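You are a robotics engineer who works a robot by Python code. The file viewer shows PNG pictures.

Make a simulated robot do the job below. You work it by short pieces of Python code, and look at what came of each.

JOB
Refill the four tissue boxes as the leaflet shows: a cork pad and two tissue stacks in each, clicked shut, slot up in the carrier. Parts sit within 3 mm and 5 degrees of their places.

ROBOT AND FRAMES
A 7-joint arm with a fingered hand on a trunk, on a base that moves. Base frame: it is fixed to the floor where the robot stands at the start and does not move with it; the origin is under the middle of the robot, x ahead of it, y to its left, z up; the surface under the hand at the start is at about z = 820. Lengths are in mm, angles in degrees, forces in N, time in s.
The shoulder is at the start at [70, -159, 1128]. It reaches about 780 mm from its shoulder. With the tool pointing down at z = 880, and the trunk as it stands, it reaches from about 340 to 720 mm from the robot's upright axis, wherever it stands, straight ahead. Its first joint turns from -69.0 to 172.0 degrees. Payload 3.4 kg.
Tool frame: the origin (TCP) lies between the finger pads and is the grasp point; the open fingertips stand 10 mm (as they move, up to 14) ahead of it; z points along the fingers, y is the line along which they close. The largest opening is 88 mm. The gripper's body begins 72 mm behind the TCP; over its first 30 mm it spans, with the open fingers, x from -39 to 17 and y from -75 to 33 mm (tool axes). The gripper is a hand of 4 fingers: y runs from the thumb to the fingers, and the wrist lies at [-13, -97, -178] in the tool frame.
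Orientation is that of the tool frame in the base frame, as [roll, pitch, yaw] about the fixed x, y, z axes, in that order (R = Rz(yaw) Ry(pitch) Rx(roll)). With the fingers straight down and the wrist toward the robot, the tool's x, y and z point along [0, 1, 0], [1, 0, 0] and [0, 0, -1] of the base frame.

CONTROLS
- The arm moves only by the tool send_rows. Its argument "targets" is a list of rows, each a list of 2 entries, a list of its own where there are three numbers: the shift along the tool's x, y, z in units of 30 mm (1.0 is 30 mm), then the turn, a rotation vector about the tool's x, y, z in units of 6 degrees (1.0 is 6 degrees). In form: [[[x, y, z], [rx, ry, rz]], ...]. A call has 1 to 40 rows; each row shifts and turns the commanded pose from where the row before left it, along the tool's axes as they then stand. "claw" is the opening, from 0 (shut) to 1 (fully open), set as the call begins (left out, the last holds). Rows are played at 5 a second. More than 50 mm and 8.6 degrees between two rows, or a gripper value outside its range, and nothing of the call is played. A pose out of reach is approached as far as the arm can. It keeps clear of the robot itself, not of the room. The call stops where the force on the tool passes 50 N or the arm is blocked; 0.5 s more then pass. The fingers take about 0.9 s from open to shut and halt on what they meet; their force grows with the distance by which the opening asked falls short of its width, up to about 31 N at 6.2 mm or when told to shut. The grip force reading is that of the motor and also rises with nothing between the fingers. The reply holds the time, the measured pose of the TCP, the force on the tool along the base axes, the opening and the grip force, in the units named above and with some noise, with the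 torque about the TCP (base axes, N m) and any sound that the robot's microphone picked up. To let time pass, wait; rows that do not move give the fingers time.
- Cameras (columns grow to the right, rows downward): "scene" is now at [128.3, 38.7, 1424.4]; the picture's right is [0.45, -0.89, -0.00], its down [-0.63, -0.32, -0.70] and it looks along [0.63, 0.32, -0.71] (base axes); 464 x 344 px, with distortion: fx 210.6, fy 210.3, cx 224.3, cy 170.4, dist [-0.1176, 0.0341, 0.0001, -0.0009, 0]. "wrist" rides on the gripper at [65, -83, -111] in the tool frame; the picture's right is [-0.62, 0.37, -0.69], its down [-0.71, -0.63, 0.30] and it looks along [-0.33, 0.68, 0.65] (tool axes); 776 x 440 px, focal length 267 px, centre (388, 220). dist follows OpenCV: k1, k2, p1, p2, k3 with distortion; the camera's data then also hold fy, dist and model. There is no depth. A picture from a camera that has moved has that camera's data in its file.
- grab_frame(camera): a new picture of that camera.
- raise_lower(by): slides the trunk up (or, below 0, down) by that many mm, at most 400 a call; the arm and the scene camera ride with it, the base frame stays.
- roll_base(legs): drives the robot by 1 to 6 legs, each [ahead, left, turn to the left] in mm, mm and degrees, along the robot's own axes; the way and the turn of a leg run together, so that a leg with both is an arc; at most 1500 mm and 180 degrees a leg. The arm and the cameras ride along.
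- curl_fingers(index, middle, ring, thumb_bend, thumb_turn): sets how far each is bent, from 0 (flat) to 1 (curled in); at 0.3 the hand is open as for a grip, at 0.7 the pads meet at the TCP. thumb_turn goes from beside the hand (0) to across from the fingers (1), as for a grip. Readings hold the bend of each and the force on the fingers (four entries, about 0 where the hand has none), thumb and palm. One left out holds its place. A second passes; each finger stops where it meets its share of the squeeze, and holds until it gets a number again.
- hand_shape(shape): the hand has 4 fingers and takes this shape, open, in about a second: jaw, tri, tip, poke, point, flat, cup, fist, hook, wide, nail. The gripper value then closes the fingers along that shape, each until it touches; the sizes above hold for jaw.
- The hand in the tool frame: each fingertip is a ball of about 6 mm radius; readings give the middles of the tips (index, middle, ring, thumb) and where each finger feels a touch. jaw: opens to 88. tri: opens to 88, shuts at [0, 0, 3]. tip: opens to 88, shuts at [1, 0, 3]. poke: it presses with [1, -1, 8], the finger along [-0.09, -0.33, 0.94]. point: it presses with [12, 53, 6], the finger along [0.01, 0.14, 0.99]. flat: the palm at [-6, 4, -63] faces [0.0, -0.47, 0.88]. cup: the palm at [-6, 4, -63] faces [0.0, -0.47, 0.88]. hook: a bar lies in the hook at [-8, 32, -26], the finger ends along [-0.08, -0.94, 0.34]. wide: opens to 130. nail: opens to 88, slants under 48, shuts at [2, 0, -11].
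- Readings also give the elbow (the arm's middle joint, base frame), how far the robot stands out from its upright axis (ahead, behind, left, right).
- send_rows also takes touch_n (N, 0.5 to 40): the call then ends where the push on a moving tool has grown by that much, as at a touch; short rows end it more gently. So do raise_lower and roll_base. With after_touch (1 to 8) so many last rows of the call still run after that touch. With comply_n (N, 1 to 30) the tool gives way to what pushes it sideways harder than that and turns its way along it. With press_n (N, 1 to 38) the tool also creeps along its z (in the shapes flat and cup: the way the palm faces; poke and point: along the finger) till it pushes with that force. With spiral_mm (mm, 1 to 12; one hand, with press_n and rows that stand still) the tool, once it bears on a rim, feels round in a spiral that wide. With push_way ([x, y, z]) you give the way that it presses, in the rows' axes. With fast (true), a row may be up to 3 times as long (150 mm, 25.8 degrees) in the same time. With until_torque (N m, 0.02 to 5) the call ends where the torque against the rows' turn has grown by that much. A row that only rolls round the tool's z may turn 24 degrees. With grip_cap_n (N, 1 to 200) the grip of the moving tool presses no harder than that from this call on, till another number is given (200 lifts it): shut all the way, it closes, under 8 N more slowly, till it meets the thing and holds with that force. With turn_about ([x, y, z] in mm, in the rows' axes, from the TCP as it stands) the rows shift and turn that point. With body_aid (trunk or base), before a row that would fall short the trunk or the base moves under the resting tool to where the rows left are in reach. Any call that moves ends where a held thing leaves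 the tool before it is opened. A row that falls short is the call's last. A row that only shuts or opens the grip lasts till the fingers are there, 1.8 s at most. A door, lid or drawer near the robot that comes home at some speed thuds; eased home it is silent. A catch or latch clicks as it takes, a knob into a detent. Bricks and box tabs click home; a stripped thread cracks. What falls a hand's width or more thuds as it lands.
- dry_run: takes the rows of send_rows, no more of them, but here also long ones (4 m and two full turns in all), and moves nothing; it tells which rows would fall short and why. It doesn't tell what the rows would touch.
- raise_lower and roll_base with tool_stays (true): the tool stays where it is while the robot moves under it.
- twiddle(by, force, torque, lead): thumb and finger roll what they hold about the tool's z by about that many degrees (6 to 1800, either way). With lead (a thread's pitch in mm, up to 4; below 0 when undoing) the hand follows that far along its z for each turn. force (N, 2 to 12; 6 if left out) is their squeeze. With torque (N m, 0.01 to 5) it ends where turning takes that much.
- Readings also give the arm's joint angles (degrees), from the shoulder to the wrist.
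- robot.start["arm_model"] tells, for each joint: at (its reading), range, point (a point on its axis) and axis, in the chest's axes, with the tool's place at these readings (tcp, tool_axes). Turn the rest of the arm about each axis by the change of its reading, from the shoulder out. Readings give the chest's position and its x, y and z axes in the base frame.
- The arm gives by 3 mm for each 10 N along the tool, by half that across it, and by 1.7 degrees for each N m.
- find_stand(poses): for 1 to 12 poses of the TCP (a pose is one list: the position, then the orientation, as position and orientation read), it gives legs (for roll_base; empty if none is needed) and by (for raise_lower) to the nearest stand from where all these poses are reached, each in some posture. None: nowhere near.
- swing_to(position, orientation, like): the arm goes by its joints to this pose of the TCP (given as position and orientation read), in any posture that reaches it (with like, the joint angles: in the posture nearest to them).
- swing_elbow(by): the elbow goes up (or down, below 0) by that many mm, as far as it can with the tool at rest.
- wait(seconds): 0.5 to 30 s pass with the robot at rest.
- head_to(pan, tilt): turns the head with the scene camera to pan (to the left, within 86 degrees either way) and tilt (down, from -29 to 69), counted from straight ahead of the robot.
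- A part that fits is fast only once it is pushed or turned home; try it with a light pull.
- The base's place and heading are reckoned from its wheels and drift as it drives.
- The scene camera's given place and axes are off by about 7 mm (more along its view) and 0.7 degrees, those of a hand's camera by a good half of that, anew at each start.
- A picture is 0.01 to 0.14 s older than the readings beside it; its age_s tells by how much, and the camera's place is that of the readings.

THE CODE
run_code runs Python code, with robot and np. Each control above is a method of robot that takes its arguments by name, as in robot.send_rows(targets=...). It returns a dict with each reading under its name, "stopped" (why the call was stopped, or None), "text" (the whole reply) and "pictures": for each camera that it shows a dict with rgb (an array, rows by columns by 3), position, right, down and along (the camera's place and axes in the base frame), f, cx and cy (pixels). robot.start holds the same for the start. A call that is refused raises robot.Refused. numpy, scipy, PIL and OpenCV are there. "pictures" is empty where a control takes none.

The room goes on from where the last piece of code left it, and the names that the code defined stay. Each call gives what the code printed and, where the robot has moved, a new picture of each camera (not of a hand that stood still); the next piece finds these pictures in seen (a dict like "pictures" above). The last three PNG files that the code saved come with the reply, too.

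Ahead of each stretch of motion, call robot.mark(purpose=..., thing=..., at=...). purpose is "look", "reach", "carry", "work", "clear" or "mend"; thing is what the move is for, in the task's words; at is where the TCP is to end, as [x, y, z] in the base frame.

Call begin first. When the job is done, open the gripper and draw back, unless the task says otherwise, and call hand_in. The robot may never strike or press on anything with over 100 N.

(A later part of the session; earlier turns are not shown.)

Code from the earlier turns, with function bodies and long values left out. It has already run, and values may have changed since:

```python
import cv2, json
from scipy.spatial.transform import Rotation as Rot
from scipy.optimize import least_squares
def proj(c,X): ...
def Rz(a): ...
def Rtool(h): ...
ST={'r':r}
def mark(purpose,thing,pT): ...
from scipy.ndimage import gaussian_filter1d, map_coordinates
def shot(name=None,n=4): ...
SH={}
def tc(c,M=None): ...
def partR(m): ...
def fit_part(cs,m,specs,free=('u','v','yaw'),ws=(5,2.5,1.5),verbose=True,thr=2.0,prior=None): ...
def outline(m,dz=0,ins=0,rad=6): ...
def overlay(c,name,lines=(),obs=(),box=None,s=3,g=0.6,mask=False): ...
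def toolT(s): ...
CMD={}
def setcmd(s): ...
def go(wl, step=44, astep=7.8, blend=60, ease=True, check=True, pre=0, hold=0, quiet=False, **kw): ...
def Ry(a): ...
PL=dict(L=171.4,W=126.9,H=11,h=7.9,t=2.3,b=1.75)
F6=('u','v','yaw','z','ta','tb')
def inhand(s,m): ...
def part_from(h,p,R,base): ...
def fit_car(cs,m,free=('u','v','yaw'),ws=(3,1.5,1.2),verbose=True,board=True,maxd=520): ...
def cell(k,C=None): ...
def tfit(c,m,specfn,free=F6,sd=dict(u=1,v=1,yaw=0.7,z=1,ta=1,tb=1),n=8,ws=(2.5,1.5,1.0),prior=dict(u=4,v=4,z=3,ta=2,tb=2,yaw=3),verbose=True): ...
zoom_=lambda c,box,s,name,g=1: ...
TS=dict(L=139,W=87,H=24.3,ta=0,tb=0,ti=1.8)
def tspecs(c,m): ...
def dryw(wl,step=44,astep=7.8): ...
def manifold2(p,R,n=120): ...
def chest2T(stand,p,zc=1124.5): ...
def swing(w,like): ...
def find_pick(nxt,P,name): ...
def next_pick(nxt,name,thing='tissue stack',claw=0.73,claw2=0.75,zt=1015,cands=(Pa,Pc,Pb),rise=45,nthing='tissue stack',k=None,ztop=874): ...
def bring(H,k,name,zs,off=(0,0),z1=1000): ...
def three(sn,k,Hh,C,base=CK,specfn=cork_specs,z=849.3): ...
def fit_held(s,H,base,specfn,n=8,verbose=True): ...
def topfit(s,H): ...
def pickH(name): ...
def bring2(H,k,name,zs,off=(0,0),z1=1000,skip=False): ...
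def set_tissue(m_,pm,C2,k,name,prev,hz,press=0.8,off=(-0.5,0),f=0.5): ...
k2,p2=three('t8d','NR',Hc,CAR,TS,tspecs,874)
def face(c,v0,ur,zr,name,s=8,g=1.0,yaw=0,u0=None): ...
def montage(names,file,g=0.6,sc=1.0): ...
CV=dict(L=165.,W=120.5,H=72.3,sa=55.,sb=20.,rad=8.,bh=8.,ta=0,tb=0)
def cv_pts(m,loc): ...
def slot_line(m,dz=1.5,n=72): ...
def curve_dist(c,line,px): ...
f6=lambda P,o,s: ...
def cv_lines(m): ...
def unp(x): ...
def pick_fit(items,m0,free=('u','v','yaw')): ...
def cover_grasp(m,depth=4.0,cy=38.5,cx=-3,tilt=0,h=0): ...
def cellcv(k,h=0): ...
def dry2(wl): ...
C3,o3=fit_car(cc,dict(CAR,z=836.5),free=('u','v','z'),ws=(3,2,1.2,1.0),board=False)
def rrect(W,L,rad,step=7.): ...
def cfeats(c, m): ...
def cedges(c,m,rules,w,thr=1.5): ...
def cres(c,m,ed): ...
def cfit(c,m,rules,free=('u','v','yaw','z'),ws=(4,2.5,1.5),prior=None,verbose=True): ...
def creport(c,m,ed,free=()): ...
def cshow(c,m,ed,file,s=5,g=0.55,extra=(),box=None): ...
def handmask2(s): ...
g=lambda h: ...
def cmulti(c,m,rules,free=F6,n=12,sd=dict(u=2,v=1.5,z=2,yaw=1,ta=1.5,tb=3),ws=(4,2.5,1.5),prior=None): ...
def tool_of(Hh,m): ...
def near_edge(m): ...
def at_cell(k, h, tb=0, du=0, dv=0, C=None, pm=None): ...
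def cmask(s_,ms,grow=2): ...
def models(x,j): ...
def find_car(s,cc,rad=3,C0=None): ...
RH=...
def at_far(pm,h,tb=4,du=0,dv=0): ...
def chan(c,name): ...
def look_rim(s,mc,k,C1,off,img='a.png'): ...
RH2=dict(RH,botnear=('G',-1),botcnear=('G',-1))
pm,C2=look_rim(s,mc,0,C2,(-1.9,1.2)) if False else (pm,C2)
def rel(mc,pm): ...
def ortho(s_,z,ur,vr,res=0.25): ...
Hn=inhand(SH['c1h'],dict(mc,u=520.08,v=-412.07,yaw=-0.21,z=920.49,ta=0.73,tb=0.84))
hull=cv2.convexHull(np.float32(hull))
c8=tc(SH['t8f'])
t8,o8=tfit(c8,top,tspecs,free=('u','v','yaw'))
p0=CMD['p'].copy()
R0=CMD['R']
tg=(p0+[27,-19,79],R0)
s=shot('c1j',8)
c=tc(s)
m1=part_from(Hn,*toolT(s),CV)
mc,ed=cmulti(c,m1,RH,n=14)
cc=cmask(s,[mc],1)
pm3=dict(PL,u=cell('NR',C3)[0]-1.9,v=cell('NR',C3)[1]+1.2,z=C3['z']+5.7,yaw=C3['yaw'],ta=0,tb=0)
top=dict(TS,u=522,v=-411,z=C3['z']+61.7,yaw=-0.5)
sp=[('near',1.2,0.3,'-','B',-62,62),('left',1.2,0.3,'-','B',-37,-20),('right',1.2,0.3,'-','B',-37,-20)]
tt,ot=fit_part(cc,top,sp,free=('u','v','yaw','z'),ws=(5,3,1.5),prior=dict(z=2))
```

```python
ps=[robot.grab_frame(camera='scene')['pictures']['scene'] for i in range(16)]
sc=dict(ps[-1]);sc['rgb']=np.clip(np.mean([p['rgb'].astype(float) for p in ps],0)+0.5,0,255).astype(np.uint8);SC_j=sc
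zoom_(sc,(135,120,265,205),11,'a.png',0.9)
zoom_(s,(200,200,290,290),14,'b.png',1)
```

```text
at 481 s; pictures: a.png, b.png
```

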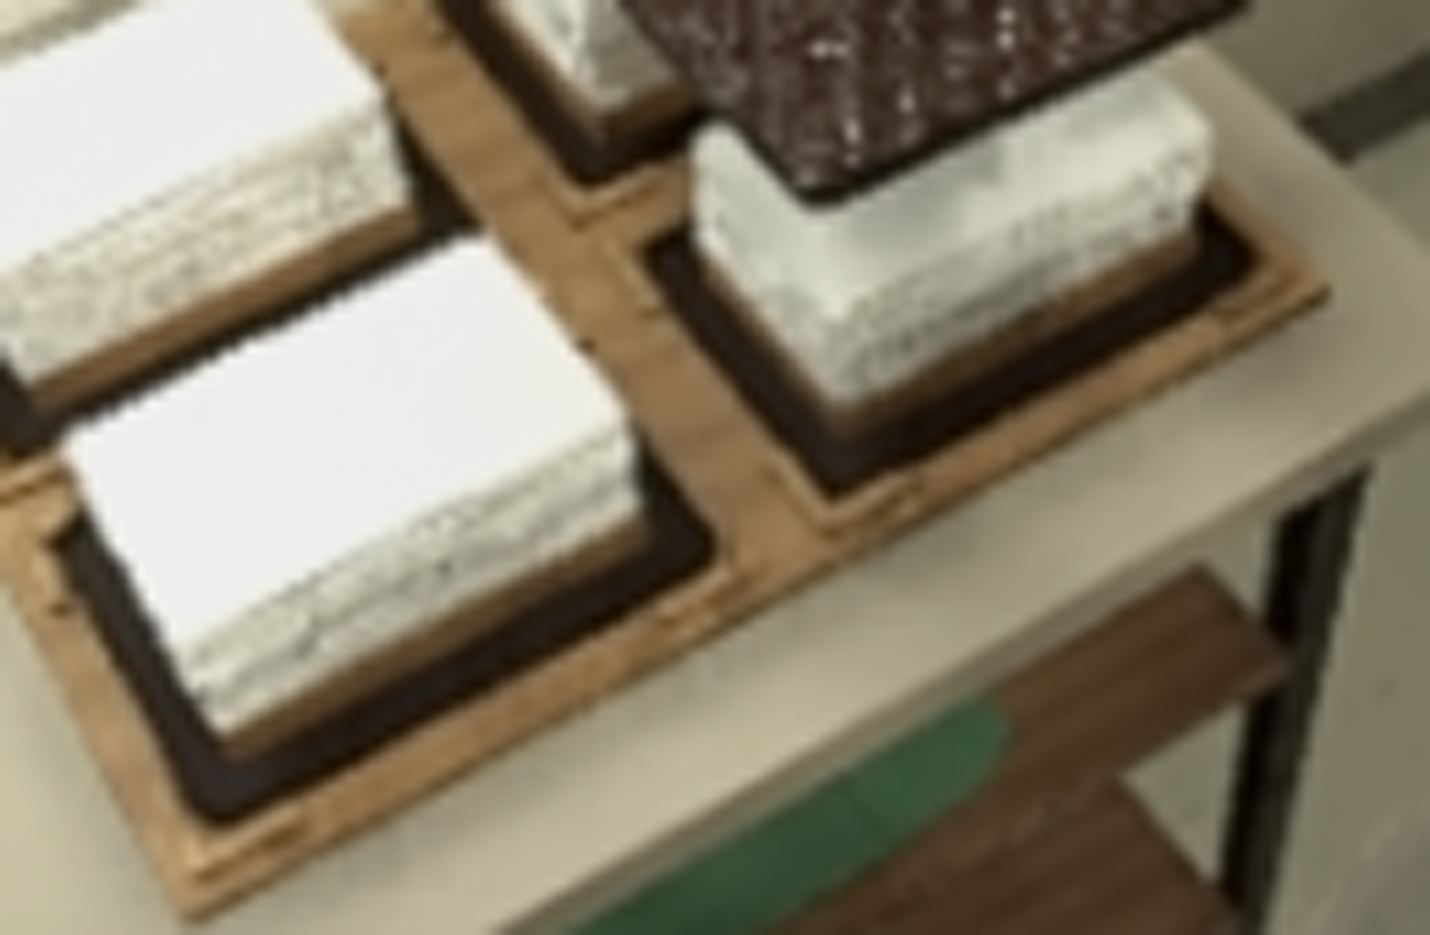

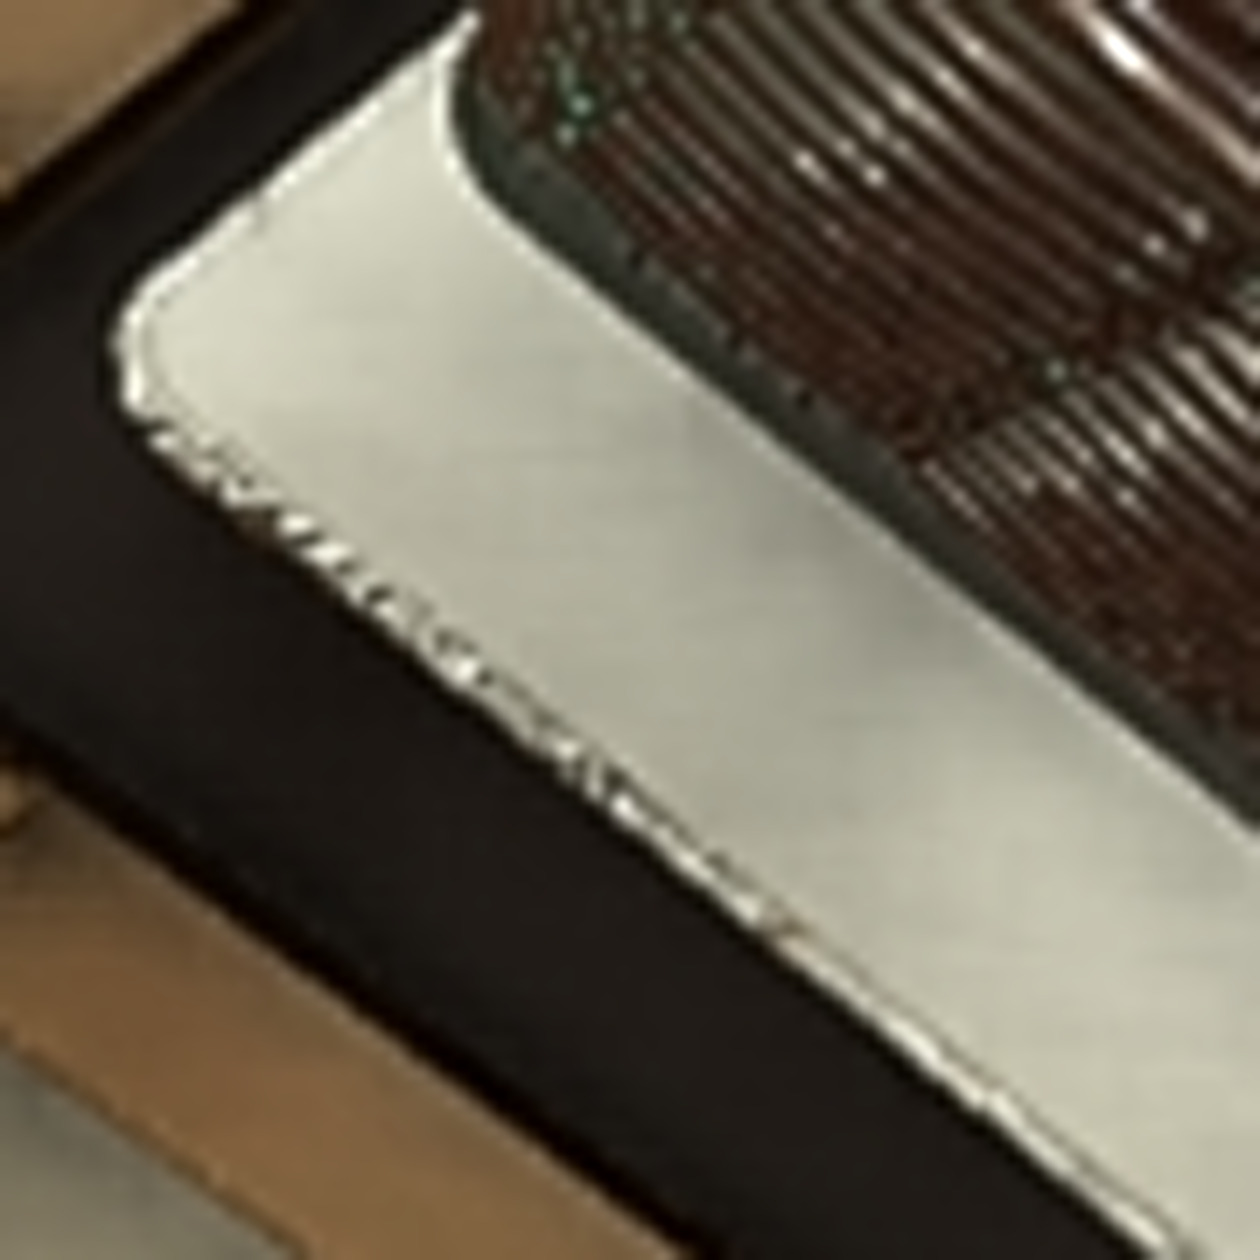

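```python
def rayT(c,px):
    d=np.array(c['along'])+(px[0]-c['cx'])/c['f']*np.array(c['right'])+(px[1]-c['cy'])/c['f']*np.array(c['down']);return d/np.linalg.norm(d)
Rm=partR(mc);o=np.array([mc['u'],mc['v'],mc['z']]);cam=Rm.T@(c['position']-o)
zoom_(s,(350,130,430,220),14,'b.png',0.6)
for px in [(369.0,146.0),(412,197.4)]:
    d=Rm.T@rayT(c,px);print('inner far lower edge',(cam+d*(-CV['H']-cam[2])/d[2]).round(1))
# plate NR and NL
for k,off in (('NR',(-1.9,1.2)),('NL',(0.2,-0.5))):
    u,v,y=cell(k,C3);p_=dict(PL,u=u+off[0],v=v+off[1],z=C3['z']+5.7,yaw=y,ta=0,tb=0)
    sp=[('near',3,0,'+','L',-45,45),('left',0.9,0,'+','L',-34,34),('right',0.3,0.3,'+','L',-34,34),('far',0.3,0.3,'+','L',-55,55)]
    p2,ob=fit_part(cc,p_,sp,free=('u','v'),ws=(2.5,1.5));print(k,'off',p2['u']-u,p2['v']-v)
    if k=='NL': pNL=p2;obNL=ob
    else: pNR=p2
u,v,y=cell('NL',C3);tNL=dict(TS,u=u,v=v,z=C3['z']+62.5,yaw=y)
overlay(c,'a.png',[outline(tNL,0.5),outline(pNL,rad=10),outline(dict(tNL,z=C3['z']-2.2+15.2),0)],[(c,a,b) for _,a,b in obNL],box=(0,0,290,230),s=5,g=1)
```

```text
inner far lower edge [ 61.1  42.  -76.4]
inner far lower edge [ 59.1 -22.  -76.4]
{'L': 171.4, 'W': 126.9, 'H': 11, 'h': 7.9, 't': 2.3, 'b': 1.75, 'Hv': 9.2, 'u': 522.43, 'v': -409.21, 'z': 841.05, 'yaw': -0.49, 'ta': 0, 'tb': 0}
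    near/+ n9 -0.01±0.02 | left/+ n4 0.01±0.02
NR off -1.089374590458874 1.5405390411616509
{'L': 171.4, 'W': 126.9, 'H': 11, 'h': 7.9, 't': 2.3, 'b': 1.75, 'Hv': 9.2, 'u': 526.0, 'v': -202.42, 'z': 841.05, 'yaw': -0.49, 'ta': 0, 'tb': 0}
    near/+ n5 -0.03±0.04 | right/+ n3 -0.04±0.09 | far/+ n1 0.40±0.00
NL off 0.6849644887782915 -2.2014045265515847
at 481 s; pictures: b.png, a.png
```

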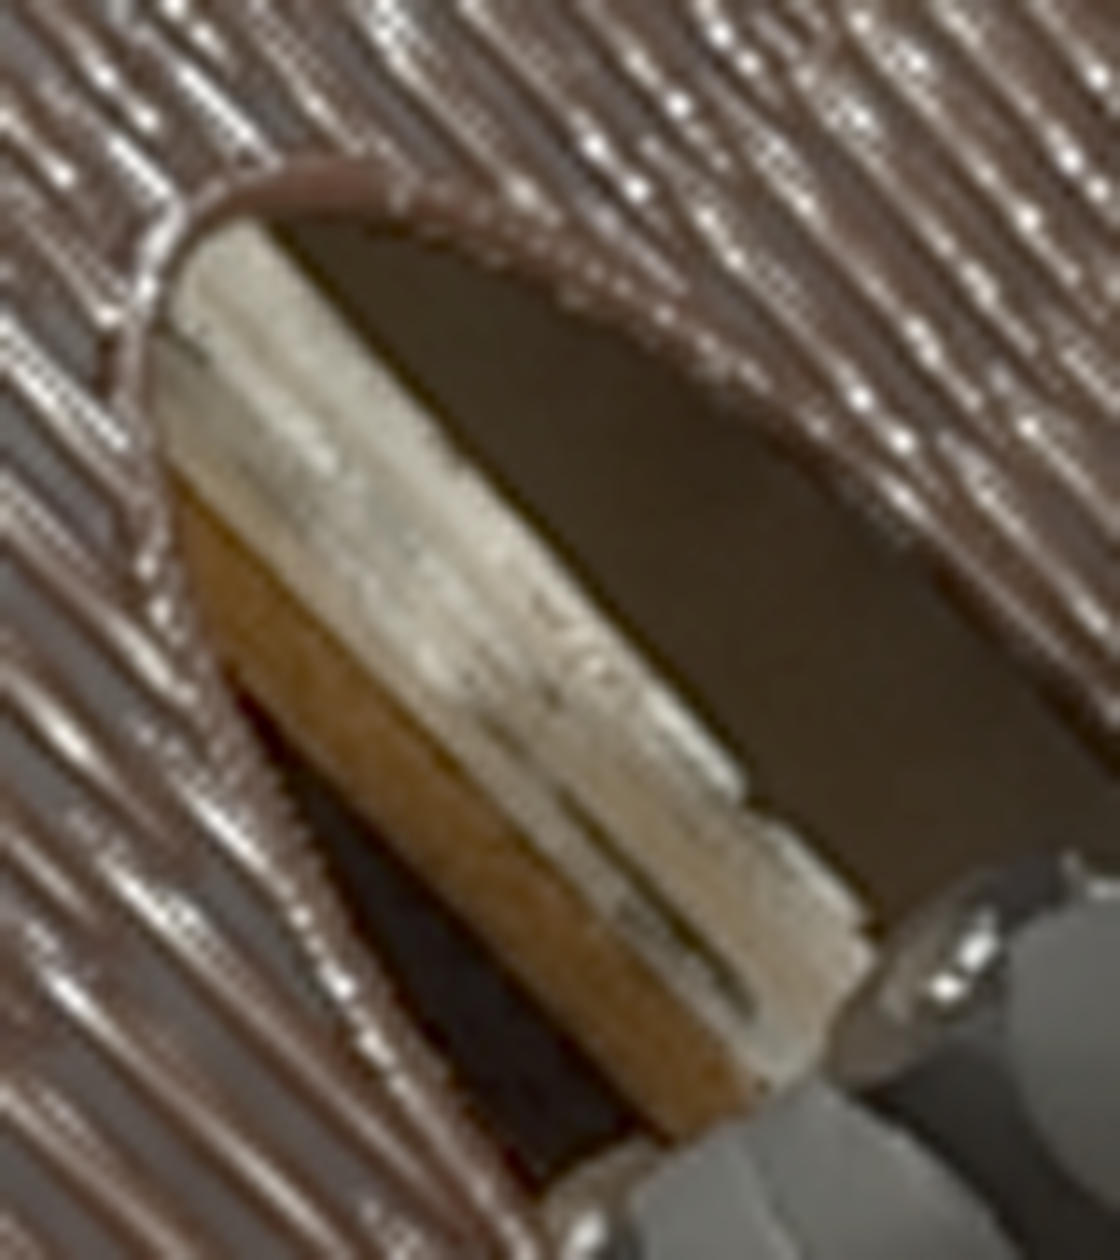

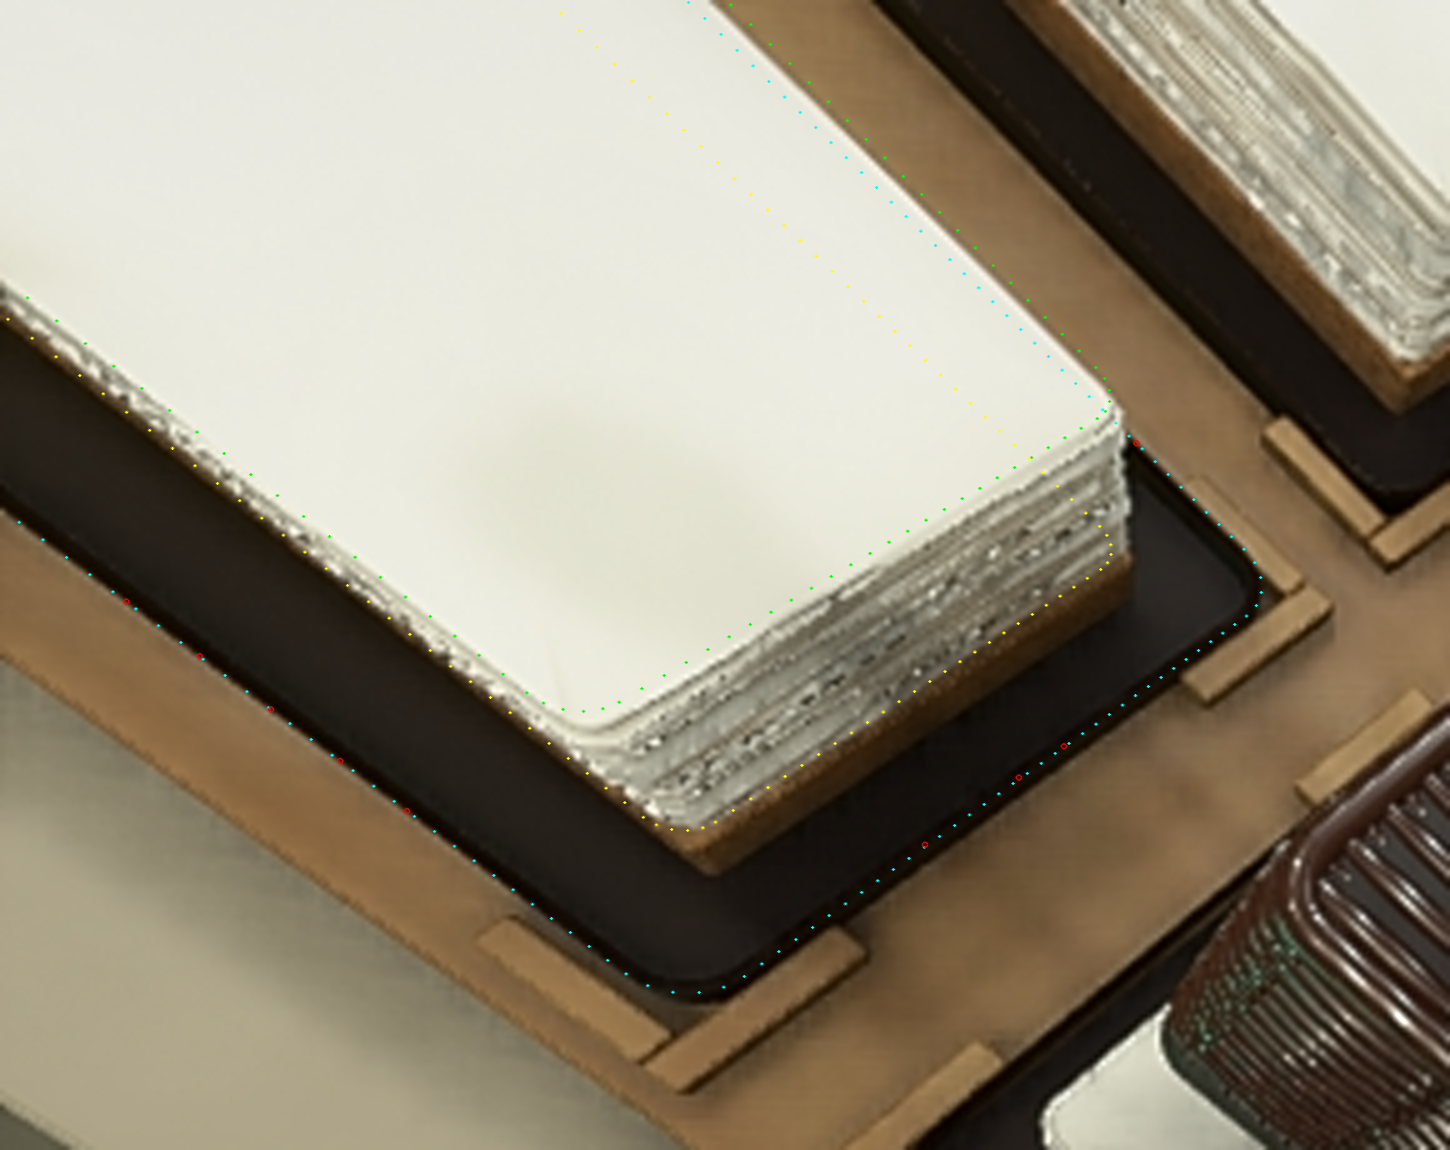

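```python
mcj,ed=cmulti(c,mc,dict(RH,slot=('O',0)),n=14,sd=dict(u=0.7,v=0.7,z=1.5,yaw=0.4,ta=0.8,tb=0.8),ws=(2,1.5,1.2))
Hk=inhand(s,mcj);print(Hk[0],Rot.from_matrix(Hk[1]@Rtool(0)).as_rotvec(degrees=True))
u,v,y=cell('NL',C2);pm=dict(PL,u=u+0.5,v=v-0.2,z=C2['z']+5.7,yaw=y,ta=0,tb=0)
def tipz(T,tips=None):
    tips=np.array(tips or ST['r']['fingertips']);return (tips@T[1].T+T[0])[:,2].round(1)
T_hi=tool_of(Hk,at_far(pm,82,tb=4,du=-2));T_mid=tool_of(Hk,at_far(pm,55,tb=5.5,du=-1.5));T_lo=tool_of(Hk,at_far(pm,15,tb=6,du=-1))
print(T_hi[0],T_lo[0],tipz(T_lo),np.degrees(T_lo[1][:2,2]),tipz(tool_of(Hk,at_far(pm,3,tb=6,du=-1))))
setcmd(s)
mark('carry','cover 1 onto the near-left box',T_lo[0])
r=go([T_hi,T_mid,T_lo],step=30,blend=12,hold=3)
s=shot('c1k',8);s['mask']=handmask2(s);c=tc(s)
m1=part_from(Hk,*toolT(s),CV)
mc,ed=cmulti(c,m1,RH2,n=12,sd=dict(u=0.7,v=0.7,z=1,yaw=0.3,ta=0.5,tb=1),ws=(2,1.5,1.2))
cshow(c,mc,ed,'b.png',s=5,box=(205,45,505,370),g=0.5)
pm,C4=look_rim(s,mc,'NL',C2,(0.5,-0.2))
```

```text
{'u': 552.75, 'v': -426.96, 'yaw': -0.13, 'z': 997.05, 'ta': 1.38, 'tb': 1.92} inl 50
    topcleft n3 0.25±0.06 | topleft n14 0.04±0.21 | botcnear n3 0.05±0.24 | botnear n12 -0.09±0.10 | topcright n2 0.33±0.49 | topright n1 0.13±0.00 | topfar n10 -0.09±0.07 | slot n19 0.40±0.55
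[  1.42  38.29 -19.71] [-15.07  -2.22  -2.01]
[ 486.24 -201.14  990.57] [ 489.89 -201.17  926.9 ] [919.1 920.5 920.5 932.4] [-20.53   2.61] [907.1 908.5 908.5 920.4]
t 484.0 TCP [ 489.26 -203.26  925.3 ] yaw -2.2 tilt [-20.25   2.39] F [-0.3, -0.5, -0.7] T [-0.01, 0.03, 0.0] gap 19.9 grip 5.8 stop None
  bend [0.62, 0.66, 0.6, 0.59, 1.0] ff [4.4, 0.6, 0.1, 0.0, 5.1, 0.0] tips [[5.7, 15.3, 2.6], [-9.2, 11.1, 2.3], [-22.9, 17.4, -0.6], [-0.5, -18.8, 3.3]]
   ['mean force: [-0.22, 0.31, -1.23]', 'touch: [[6.1, 18.7, -10.4], [-10.0, 19.7, -10.8], -, [1.6, -15.1, 1.2]]', "joints allow a turn about the tool's z of: [180.0, -190.0]"]
{'u': 529.81, 'v': -204.71, 'yaw': -0.36, 'z': 932.94, 'ta': 0.95, 'tb': 6.97} inl 52
    topcleft n2 0.14±0.17 | topleft n14 0.02±0.12 | botcnear n3 -0.47±0.24 | botnear n14 0.03±0.16 | topcright n1 0.04±0.00 | topfar n7 0.00±0.11 | slot n16 0.11±0.33
{'u': 603.45, 'v': -309.34, 'z': 835.63, 'yaw': -0.45} n 20 mad 0.08
    {'ui': (6, -0.13), 'uo': (6, -0.05), 'vi': (2, -0.14), 'vo': (6, -0.03)}
cell 523.96 -203.44 -0.45 plate u by rim 0.5 []
lower corners in plate frame (NL,NR,FL,FR): du [-3.5 -3.4 -4.4 -4.3] dv [0.1 0.1 0.4 0.4] h [32.1 29.7 17.7 15.3]
at 484 s; pictures: scene, wrist, b.png, a.png
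```

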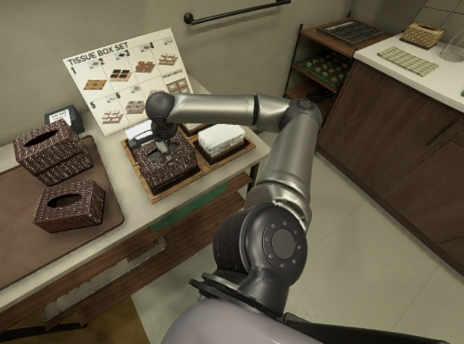

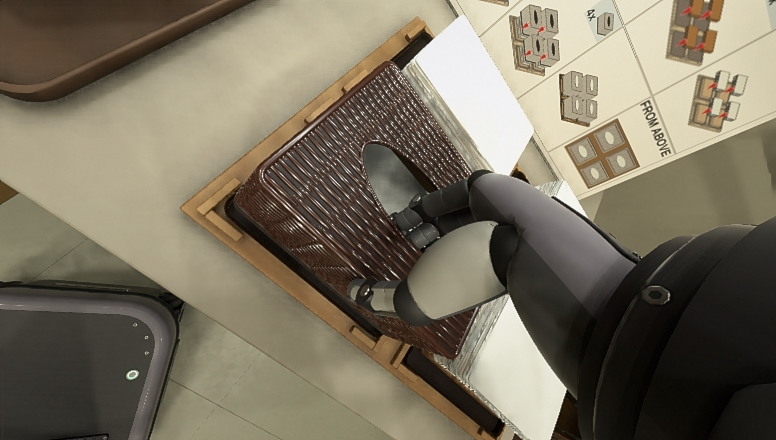

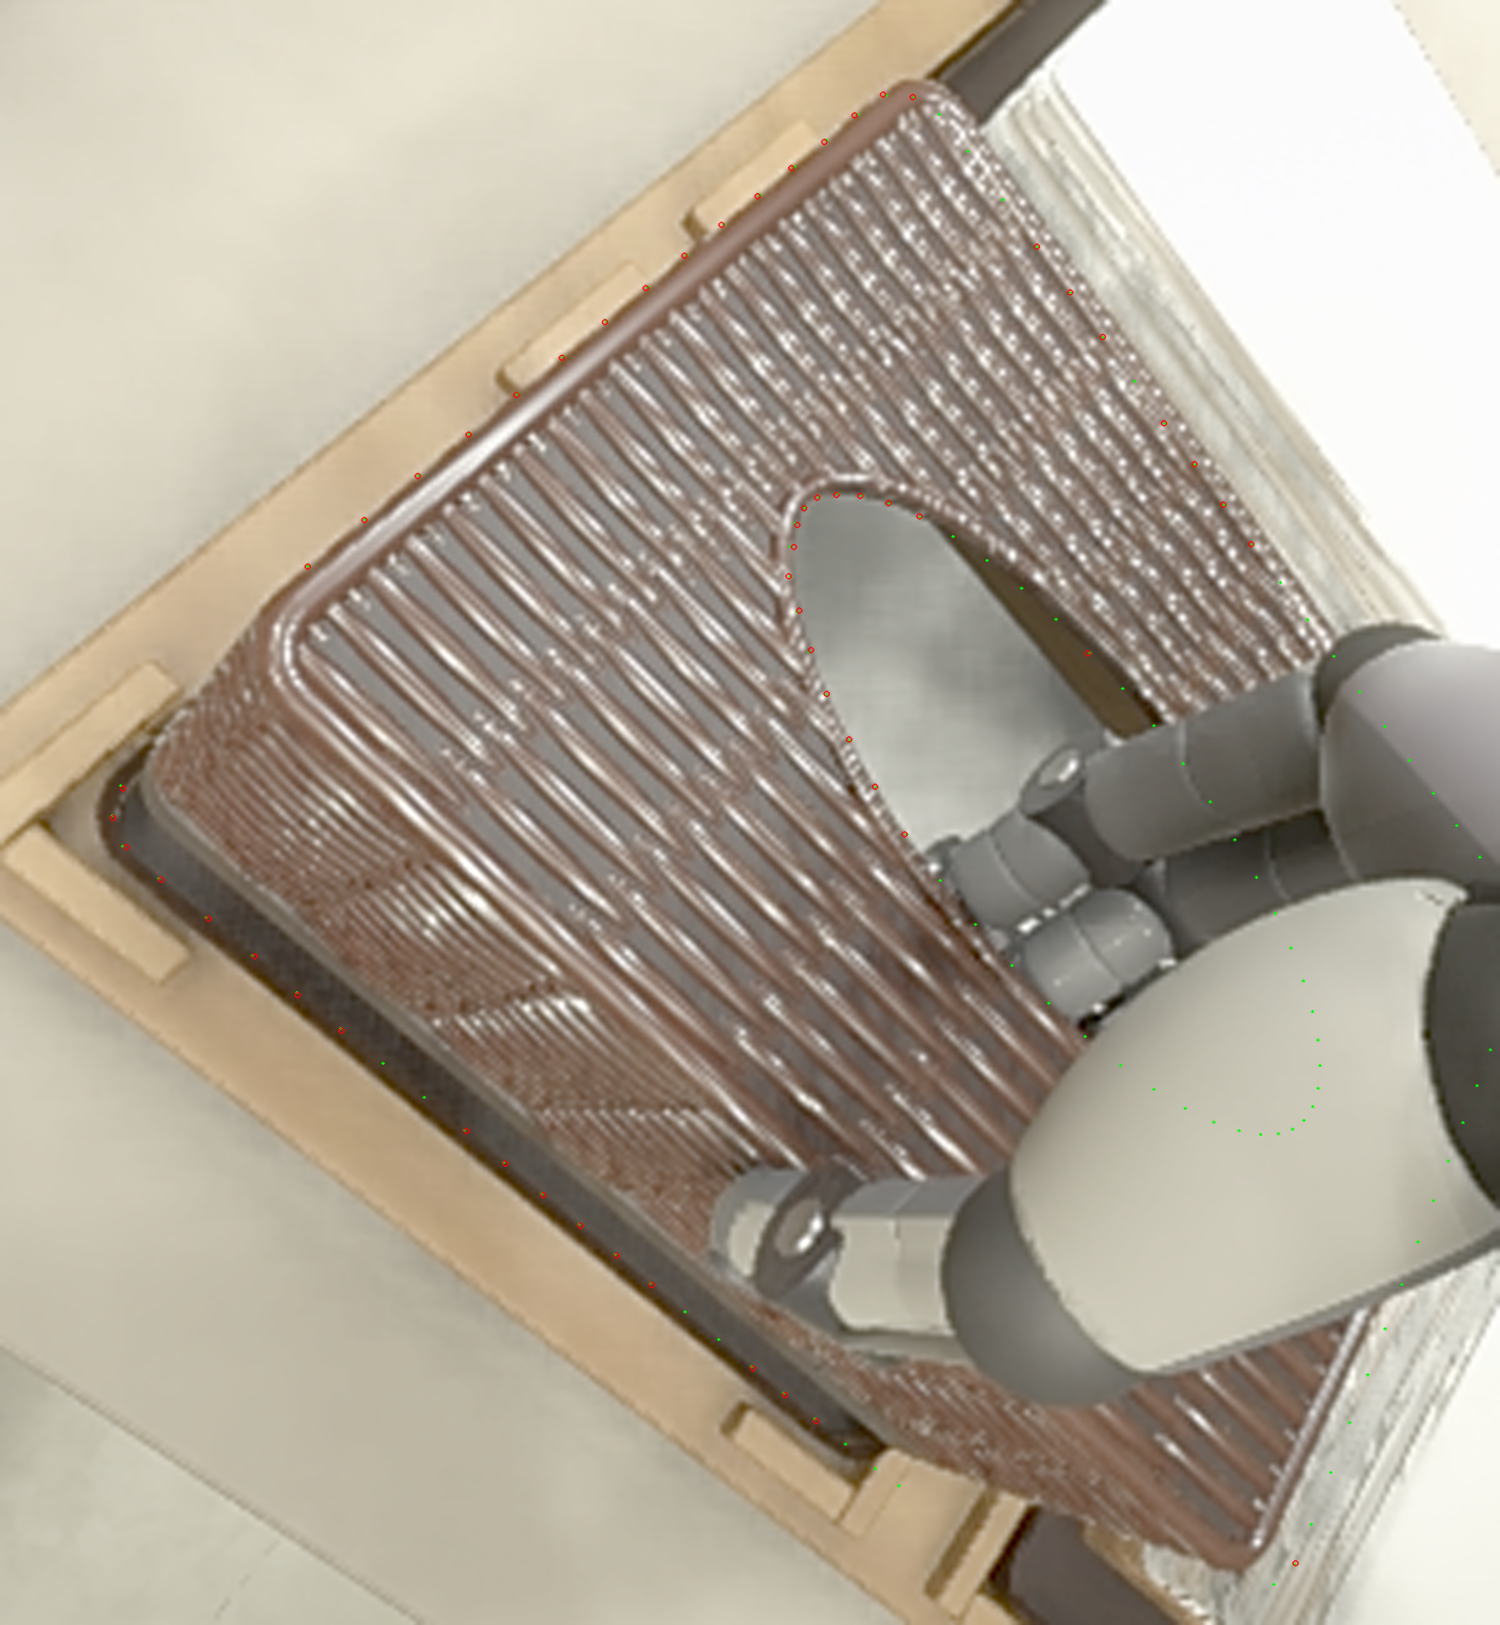

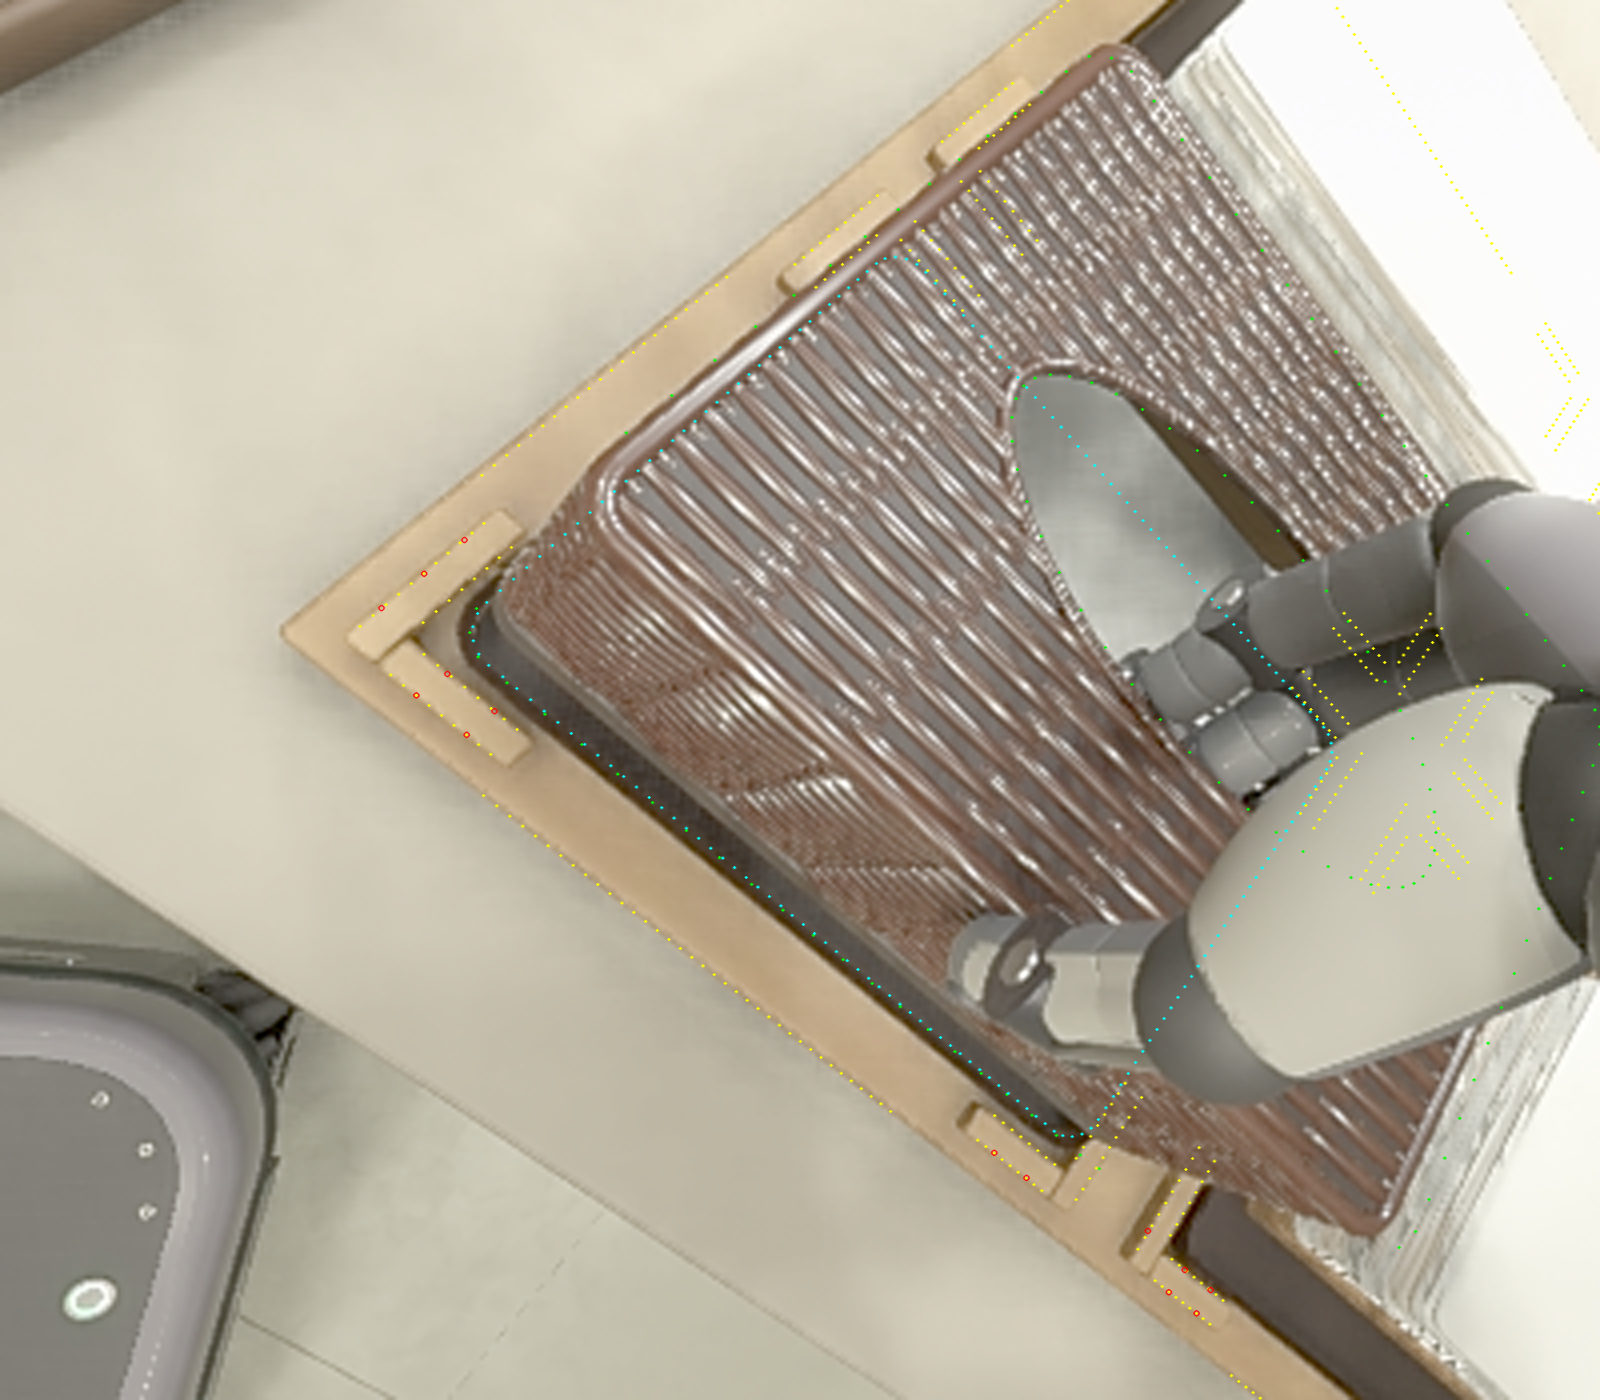

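```python
def cedges2(c,m,rules,w,thr=1.5):
    nm,P,K,T,vis=cfeats(c,m);out=[];imgs=c.setdefault('imgs',{})
    for i in np.where(vis)[0]:
        if nm[i] not in rules or (P[i]-c['position'])@c['along']<20: continue
        ch,sg=rules[nm[i]][:2];th=rules[nm[i]][2] if len(rules[nm[i]])>2 else thr
        if ch not in imgs: imgs[ch]=chan(c,ch) if ch!='G' else c['rgb'].astype(float).mean(2)**0.5*16
        q=proj(c,[P[i],P[i]+K[i],P[i]+T[i]]);t=q[2]-q[0];tl=np.linalg.norm(t);t/=tl;n=np.array([-t[1],t[0]]);n*=np.sign(n@(q[1]-q[0]))
        hl=(1.0 if nm[i][3]=='c' else 1.5 if nm[i]=='slot' else 3.5)*tl
        offs=np.arange(-w-2.5,w+2.51,0.2);ss=np.linspace(-hl,hl,9);U=(q[0]+ss[:,None,None]*t+offs[None,:,None]*n).reshape(-1,2)
        if U.min()<1 or U[:,0].max()>774 or U[:,1].max()>438 or c['mask'][U[:,1].round().astype(int),U[:,0].round().astype(int)].any(): continue
        pr=map_coordinates(imgs[ch],[U[:,1],U[:,0]],order=1).reshape(9,-1).mean(0);g=gaussian_filter1d(pr,3.5,order=1)/0.2;g=abs(g) if sg==0 else g*sg
        pk=[j for j in range(1,len(g)-1) if g[j]>=g[j-1] and g[j]>g[j+1] and abs(offs[j])<=w and g[j]>th]
        if not pk: continue
        j=max(pk,key=lambda j:g[j]*(1-0.4*(offs[j]/w)**2));o=offs[j]+0.1*(g[j-1]-g[j+1])/(g[j-1]-2*g[j]+g[j+1])
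        out.append((i,q[0]+o*n,g[j]))
    return out
cedges=cedges2
def cmulti(c,m,rules,free=F6,n=12,sd=dict(u=2,v=1.5,z=2,yaw=1,ta=1.5,tb=3),ws=(4,2.5,1.5),prior=None):
    rg=np.random.default_rng(0);best=None
    for i in range(n):
        mi=dict(m,**{k:m[k]+(rg.normal()*sd[k] if i else 0) for k in free})
        try: mm,ed=cfit(c,mi,rules,free,ws,prior,False)
        except Exception: continue
        q=(np.exp(-0.5*(cres(c,mm,ed)[0]/0.6)**2)*np.minimum([e[2] for e in ed],30)).sum()
        if best is None or q>best[0]: best=(q,mm,ed)
    creport(c,best[1],best[2],free);return best[1],best[2]
pb=np.array([(160,822),(250,900),(400,1027),(550,1152),(700,1275),(850,1402),(141,785)])/5+[204.6,44.6]
pt=np.array([(308,567),(517,395),(790,168),(915,79),(1035,212),(1165,385),(1300,590),(1345,1370),(1265,1550)])/5+[204.6,44.6]
m2=pick_fit([(c,1,pb),(c,0,pt)],mc,free=F6)
ed=cedges(c,m2,RH2,2.0);nm=cfeats(c,m2)[0]
for k in dict.fromkeys(nm):
    g_=[e[2] for e in ed if nm[e[0]]==k]
    if g_: print(k,np.round(g_,0))
mc,ed=cfit(c,m2,RH2,F6,ws=(2,1.5,1.2));rel(mc,pm)
cshow(c,mc,ed,'b.png',s=5,box=(205,45,505,370),g=0.5)
```

```text
{'u': 532.77, 'v': -204.65, 'yaw': -0.37, 'z': 931.28, 'ta': 1.34, 'tb': 4.92} rms 0.43
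topcleft [27.]
topleft [26. 32. 37. 40. 40. 19. 35. 41. 42. 26. 28. 37. 33. 36.]
botcnear [29. 15. 14.]
botnear [10. 15. 20. 19. 20. 24. 19. 14.  9.  8. 11. 12.]
topcright [21. 31.]
topfar [30. 26. 22. 19. 19. 23. 26. 22. 19.  4.]
slot [11. 17. 14. 12. 14.  3.  7. 13.  5. 10. 12.  5.  4. 11.]
{'u': 531.16, 'v': -204.58, 'yaw': -0.69, 'z': 931.5, 'ta': 1.21, 'tb': 4.04} inl 57
    topcleft n1 -0.01±0.00 | topleft n14 -0.01±0.10 | botcnear n3 -0.16±0.15 | botnear n12 0.00±0.03 | topcright n2 0.47±0.42 | topright n1 -0.06±0.00 | topfar n10 -0.07±0.13 | slot n20 -0.14±0.46
du [1.8 1.1 1.5 0.8] dv [0.9 1.  0.5 0.6] h [27.6 24.5 19.2 16.2]
at 484 s; pictures: b.png
```

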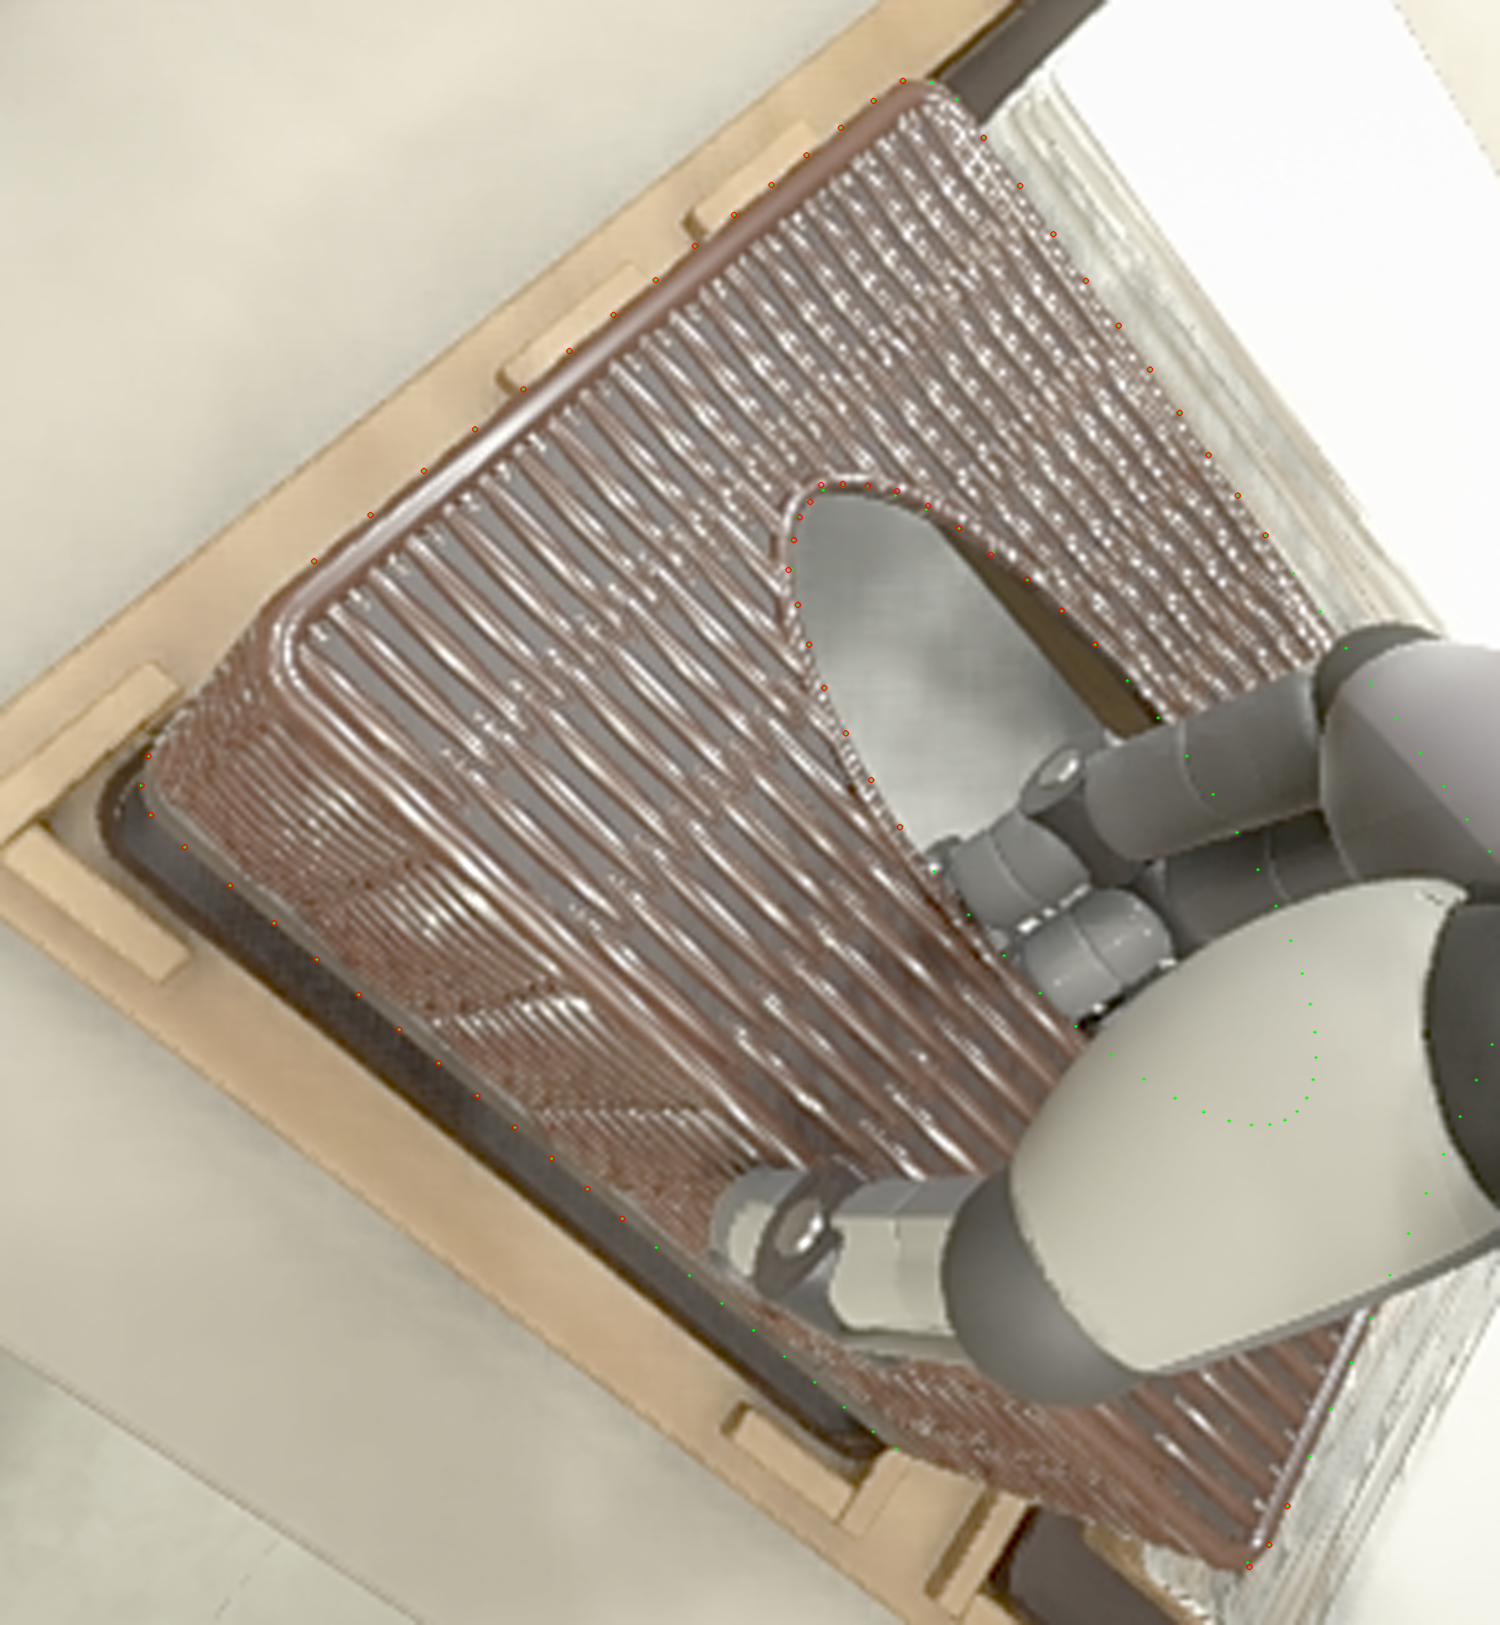

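```python
def rimfit(c,pm,mask,ins=0,sg=1,free=('u','v','yaw'),ws=(2.5,1.5),thr=4,rad=10):
    img=c['rgb'].astype(float).mean(2)**0.5*16;pm=dict(pm);p0=dict(pm)
    P,N,S=rrect(PL['W']-2*ins,PL['L']-2*ins,rad-ins)
    # denser corners
    ex=[];en=[]
    for sy in (1,-1):
        for a in np.radians(np.arange(10,90,10)):
            n=np.array([-np.cos(a),sy*np.sin(a)]);en.append(n);ex.append(np.array([-(PL['W']/2-rad),sy*(PL['L']/2-rad)])+(rad-ins)*n)
    keep=[i for i,x in enumerate(S) if x[0]!='c'];P=np.r_[np.array(P)[keep],ex];N=np.r_[np.array(N)[keep],en];cor=np.arange(len(P))>=len(keep)
    W=lambda m:(np.c_[P,np.zeros(len(P))]@Rz(m['yaw']).T+[m['u'],m['v'],m['z']],np.c_[N,np.zeros(len(P))]@Rz(m['yaw']).T)
    for w in ws:
        X,Nn=W(pm);ob=[]
        for i in range(len(P)):
            T=np.cross([0,0,1],Nn[i]);q=proj(c,[X[i],X[i]+Nn[i],X[i]+T]);t=q[2]-q[0];tl=np.linalg.norm(t);t/=tl;n=np.array([-t[1],t[0]]);n*=np.sign(n@(q[1]-q[0]))
            hl=(0.7 if cor[i] else 3)*tl;offs=np.arange(-w-1.5,w+1.51,0.2);U=(q[0]+np.linspace(-hl,hl,7)[:,None,None]*t+offs[None,:,None]*n).reshape(-1,2)
            if U.min()<1 or U[:,0].max()>774 or U[:,1].max()>438 or mask[U[:,1].round().astype(int),U[:,0].round().astype(int)].any(): continue
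            pr=map_coordinates(img,[U[:,1],U[:,0]],order=1).reshape(7,-1).mean(0);g=sg*gaussian_filter1d(pr,3,order=1)/0.2
            pk=[j for j in range(1,len(g)-1) if g[j]>=g[j-1] and g[j]>g[j+1] and abs(offs[j])<=w and g[j]>thr]
            if not pk: continue
            j=max(pk,key=lambda j:g[j]*(1-0.6*(offs[j]/w)**2));ob.append((i,q[0]+(offs[j]+0.1*(g[j-1]-g[j+1])/(g[j-1]-2*g[j]+g[j+1]))*n,n))
        I=[o[0] for o in ob];px=np.array([o[1] for o in ob]);nn=np.array([o[2] for o in ob])
        f=lambda x:np.r_[((px-proj(c,W(dict(pm,**dict(zip(free,x))))[0][I]))*nn).sum(1),[(x[i]-p0[k])*0.1 for i,k in enumerate(free)]]
        so=least_squares(f,[pm[k] for k in free],loss='cauchy',f_scale=0.4);pm.update(zip(free,map(float,so.x)))
    rr=so.fun[:len(I)];print('rim',{k:round(pm[k],2) for k in free},'n',len(I),'left',rr[cor[I]&(P[I,1]>0)].round(1),'right',rr[cor[I]&(P[I,1]<0)].round(1),'straight sd %.2f'%rr[~cor[I]].std())
    return pm,px
cc=cmask(s,[mc],0);print(c['position'])
C4=fit_car(cc,C4,free=('u','v','z','yaw'),ws=(2,1.2,1.0),board=False)[0]
pmo,px=rimfit(c,pm,cc['mask'],free=('u','v','yaw'));rel(mc,pmo)
overlay(c,'a.png',[outline(pmo,rad=10),outline(pmo,ins=2.3,rad=7.7),cv_lines(mc)[1]],[(c,0,px)],box=(210,175,270,235),s=20,g=0.4)
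overlay(c,'b.png',[outline(pmo,rad=10),outline(pmo,ins=2.3,rad=7.7),cv_lines(mc)[1]],[(c,0,px)],box=(345,300,405,360),s=20,g=0.4)
```

```text
[ 450.78 -141.08 1061.73]
{'u': 603.42, 'v': -309.44, 'z': 835.99, 'yaw': -0.45} n 29 mad 0.11
    {'ui': (7, -0.1), 'uo': (6, -0.09), 'vi': (4, -0.19), 'vo': (12, -0.07)}
rim {'u': 524.15, 'v': -204.07, 'yaw': -0.58} n 32 left [-0.2 -0.3 -0.2 -0.4  0.  -0.1 -0.   0.2] right [-0.5 -0.5 -0.5 -0.4] straight sd 0.10
du [2.  1.6 1.7 1.3] dv [1.2 1.3 1.1 1.1] h [27.6 24.5 19.2 16.2]
at 484 s; pictures: a.png, b.png
```

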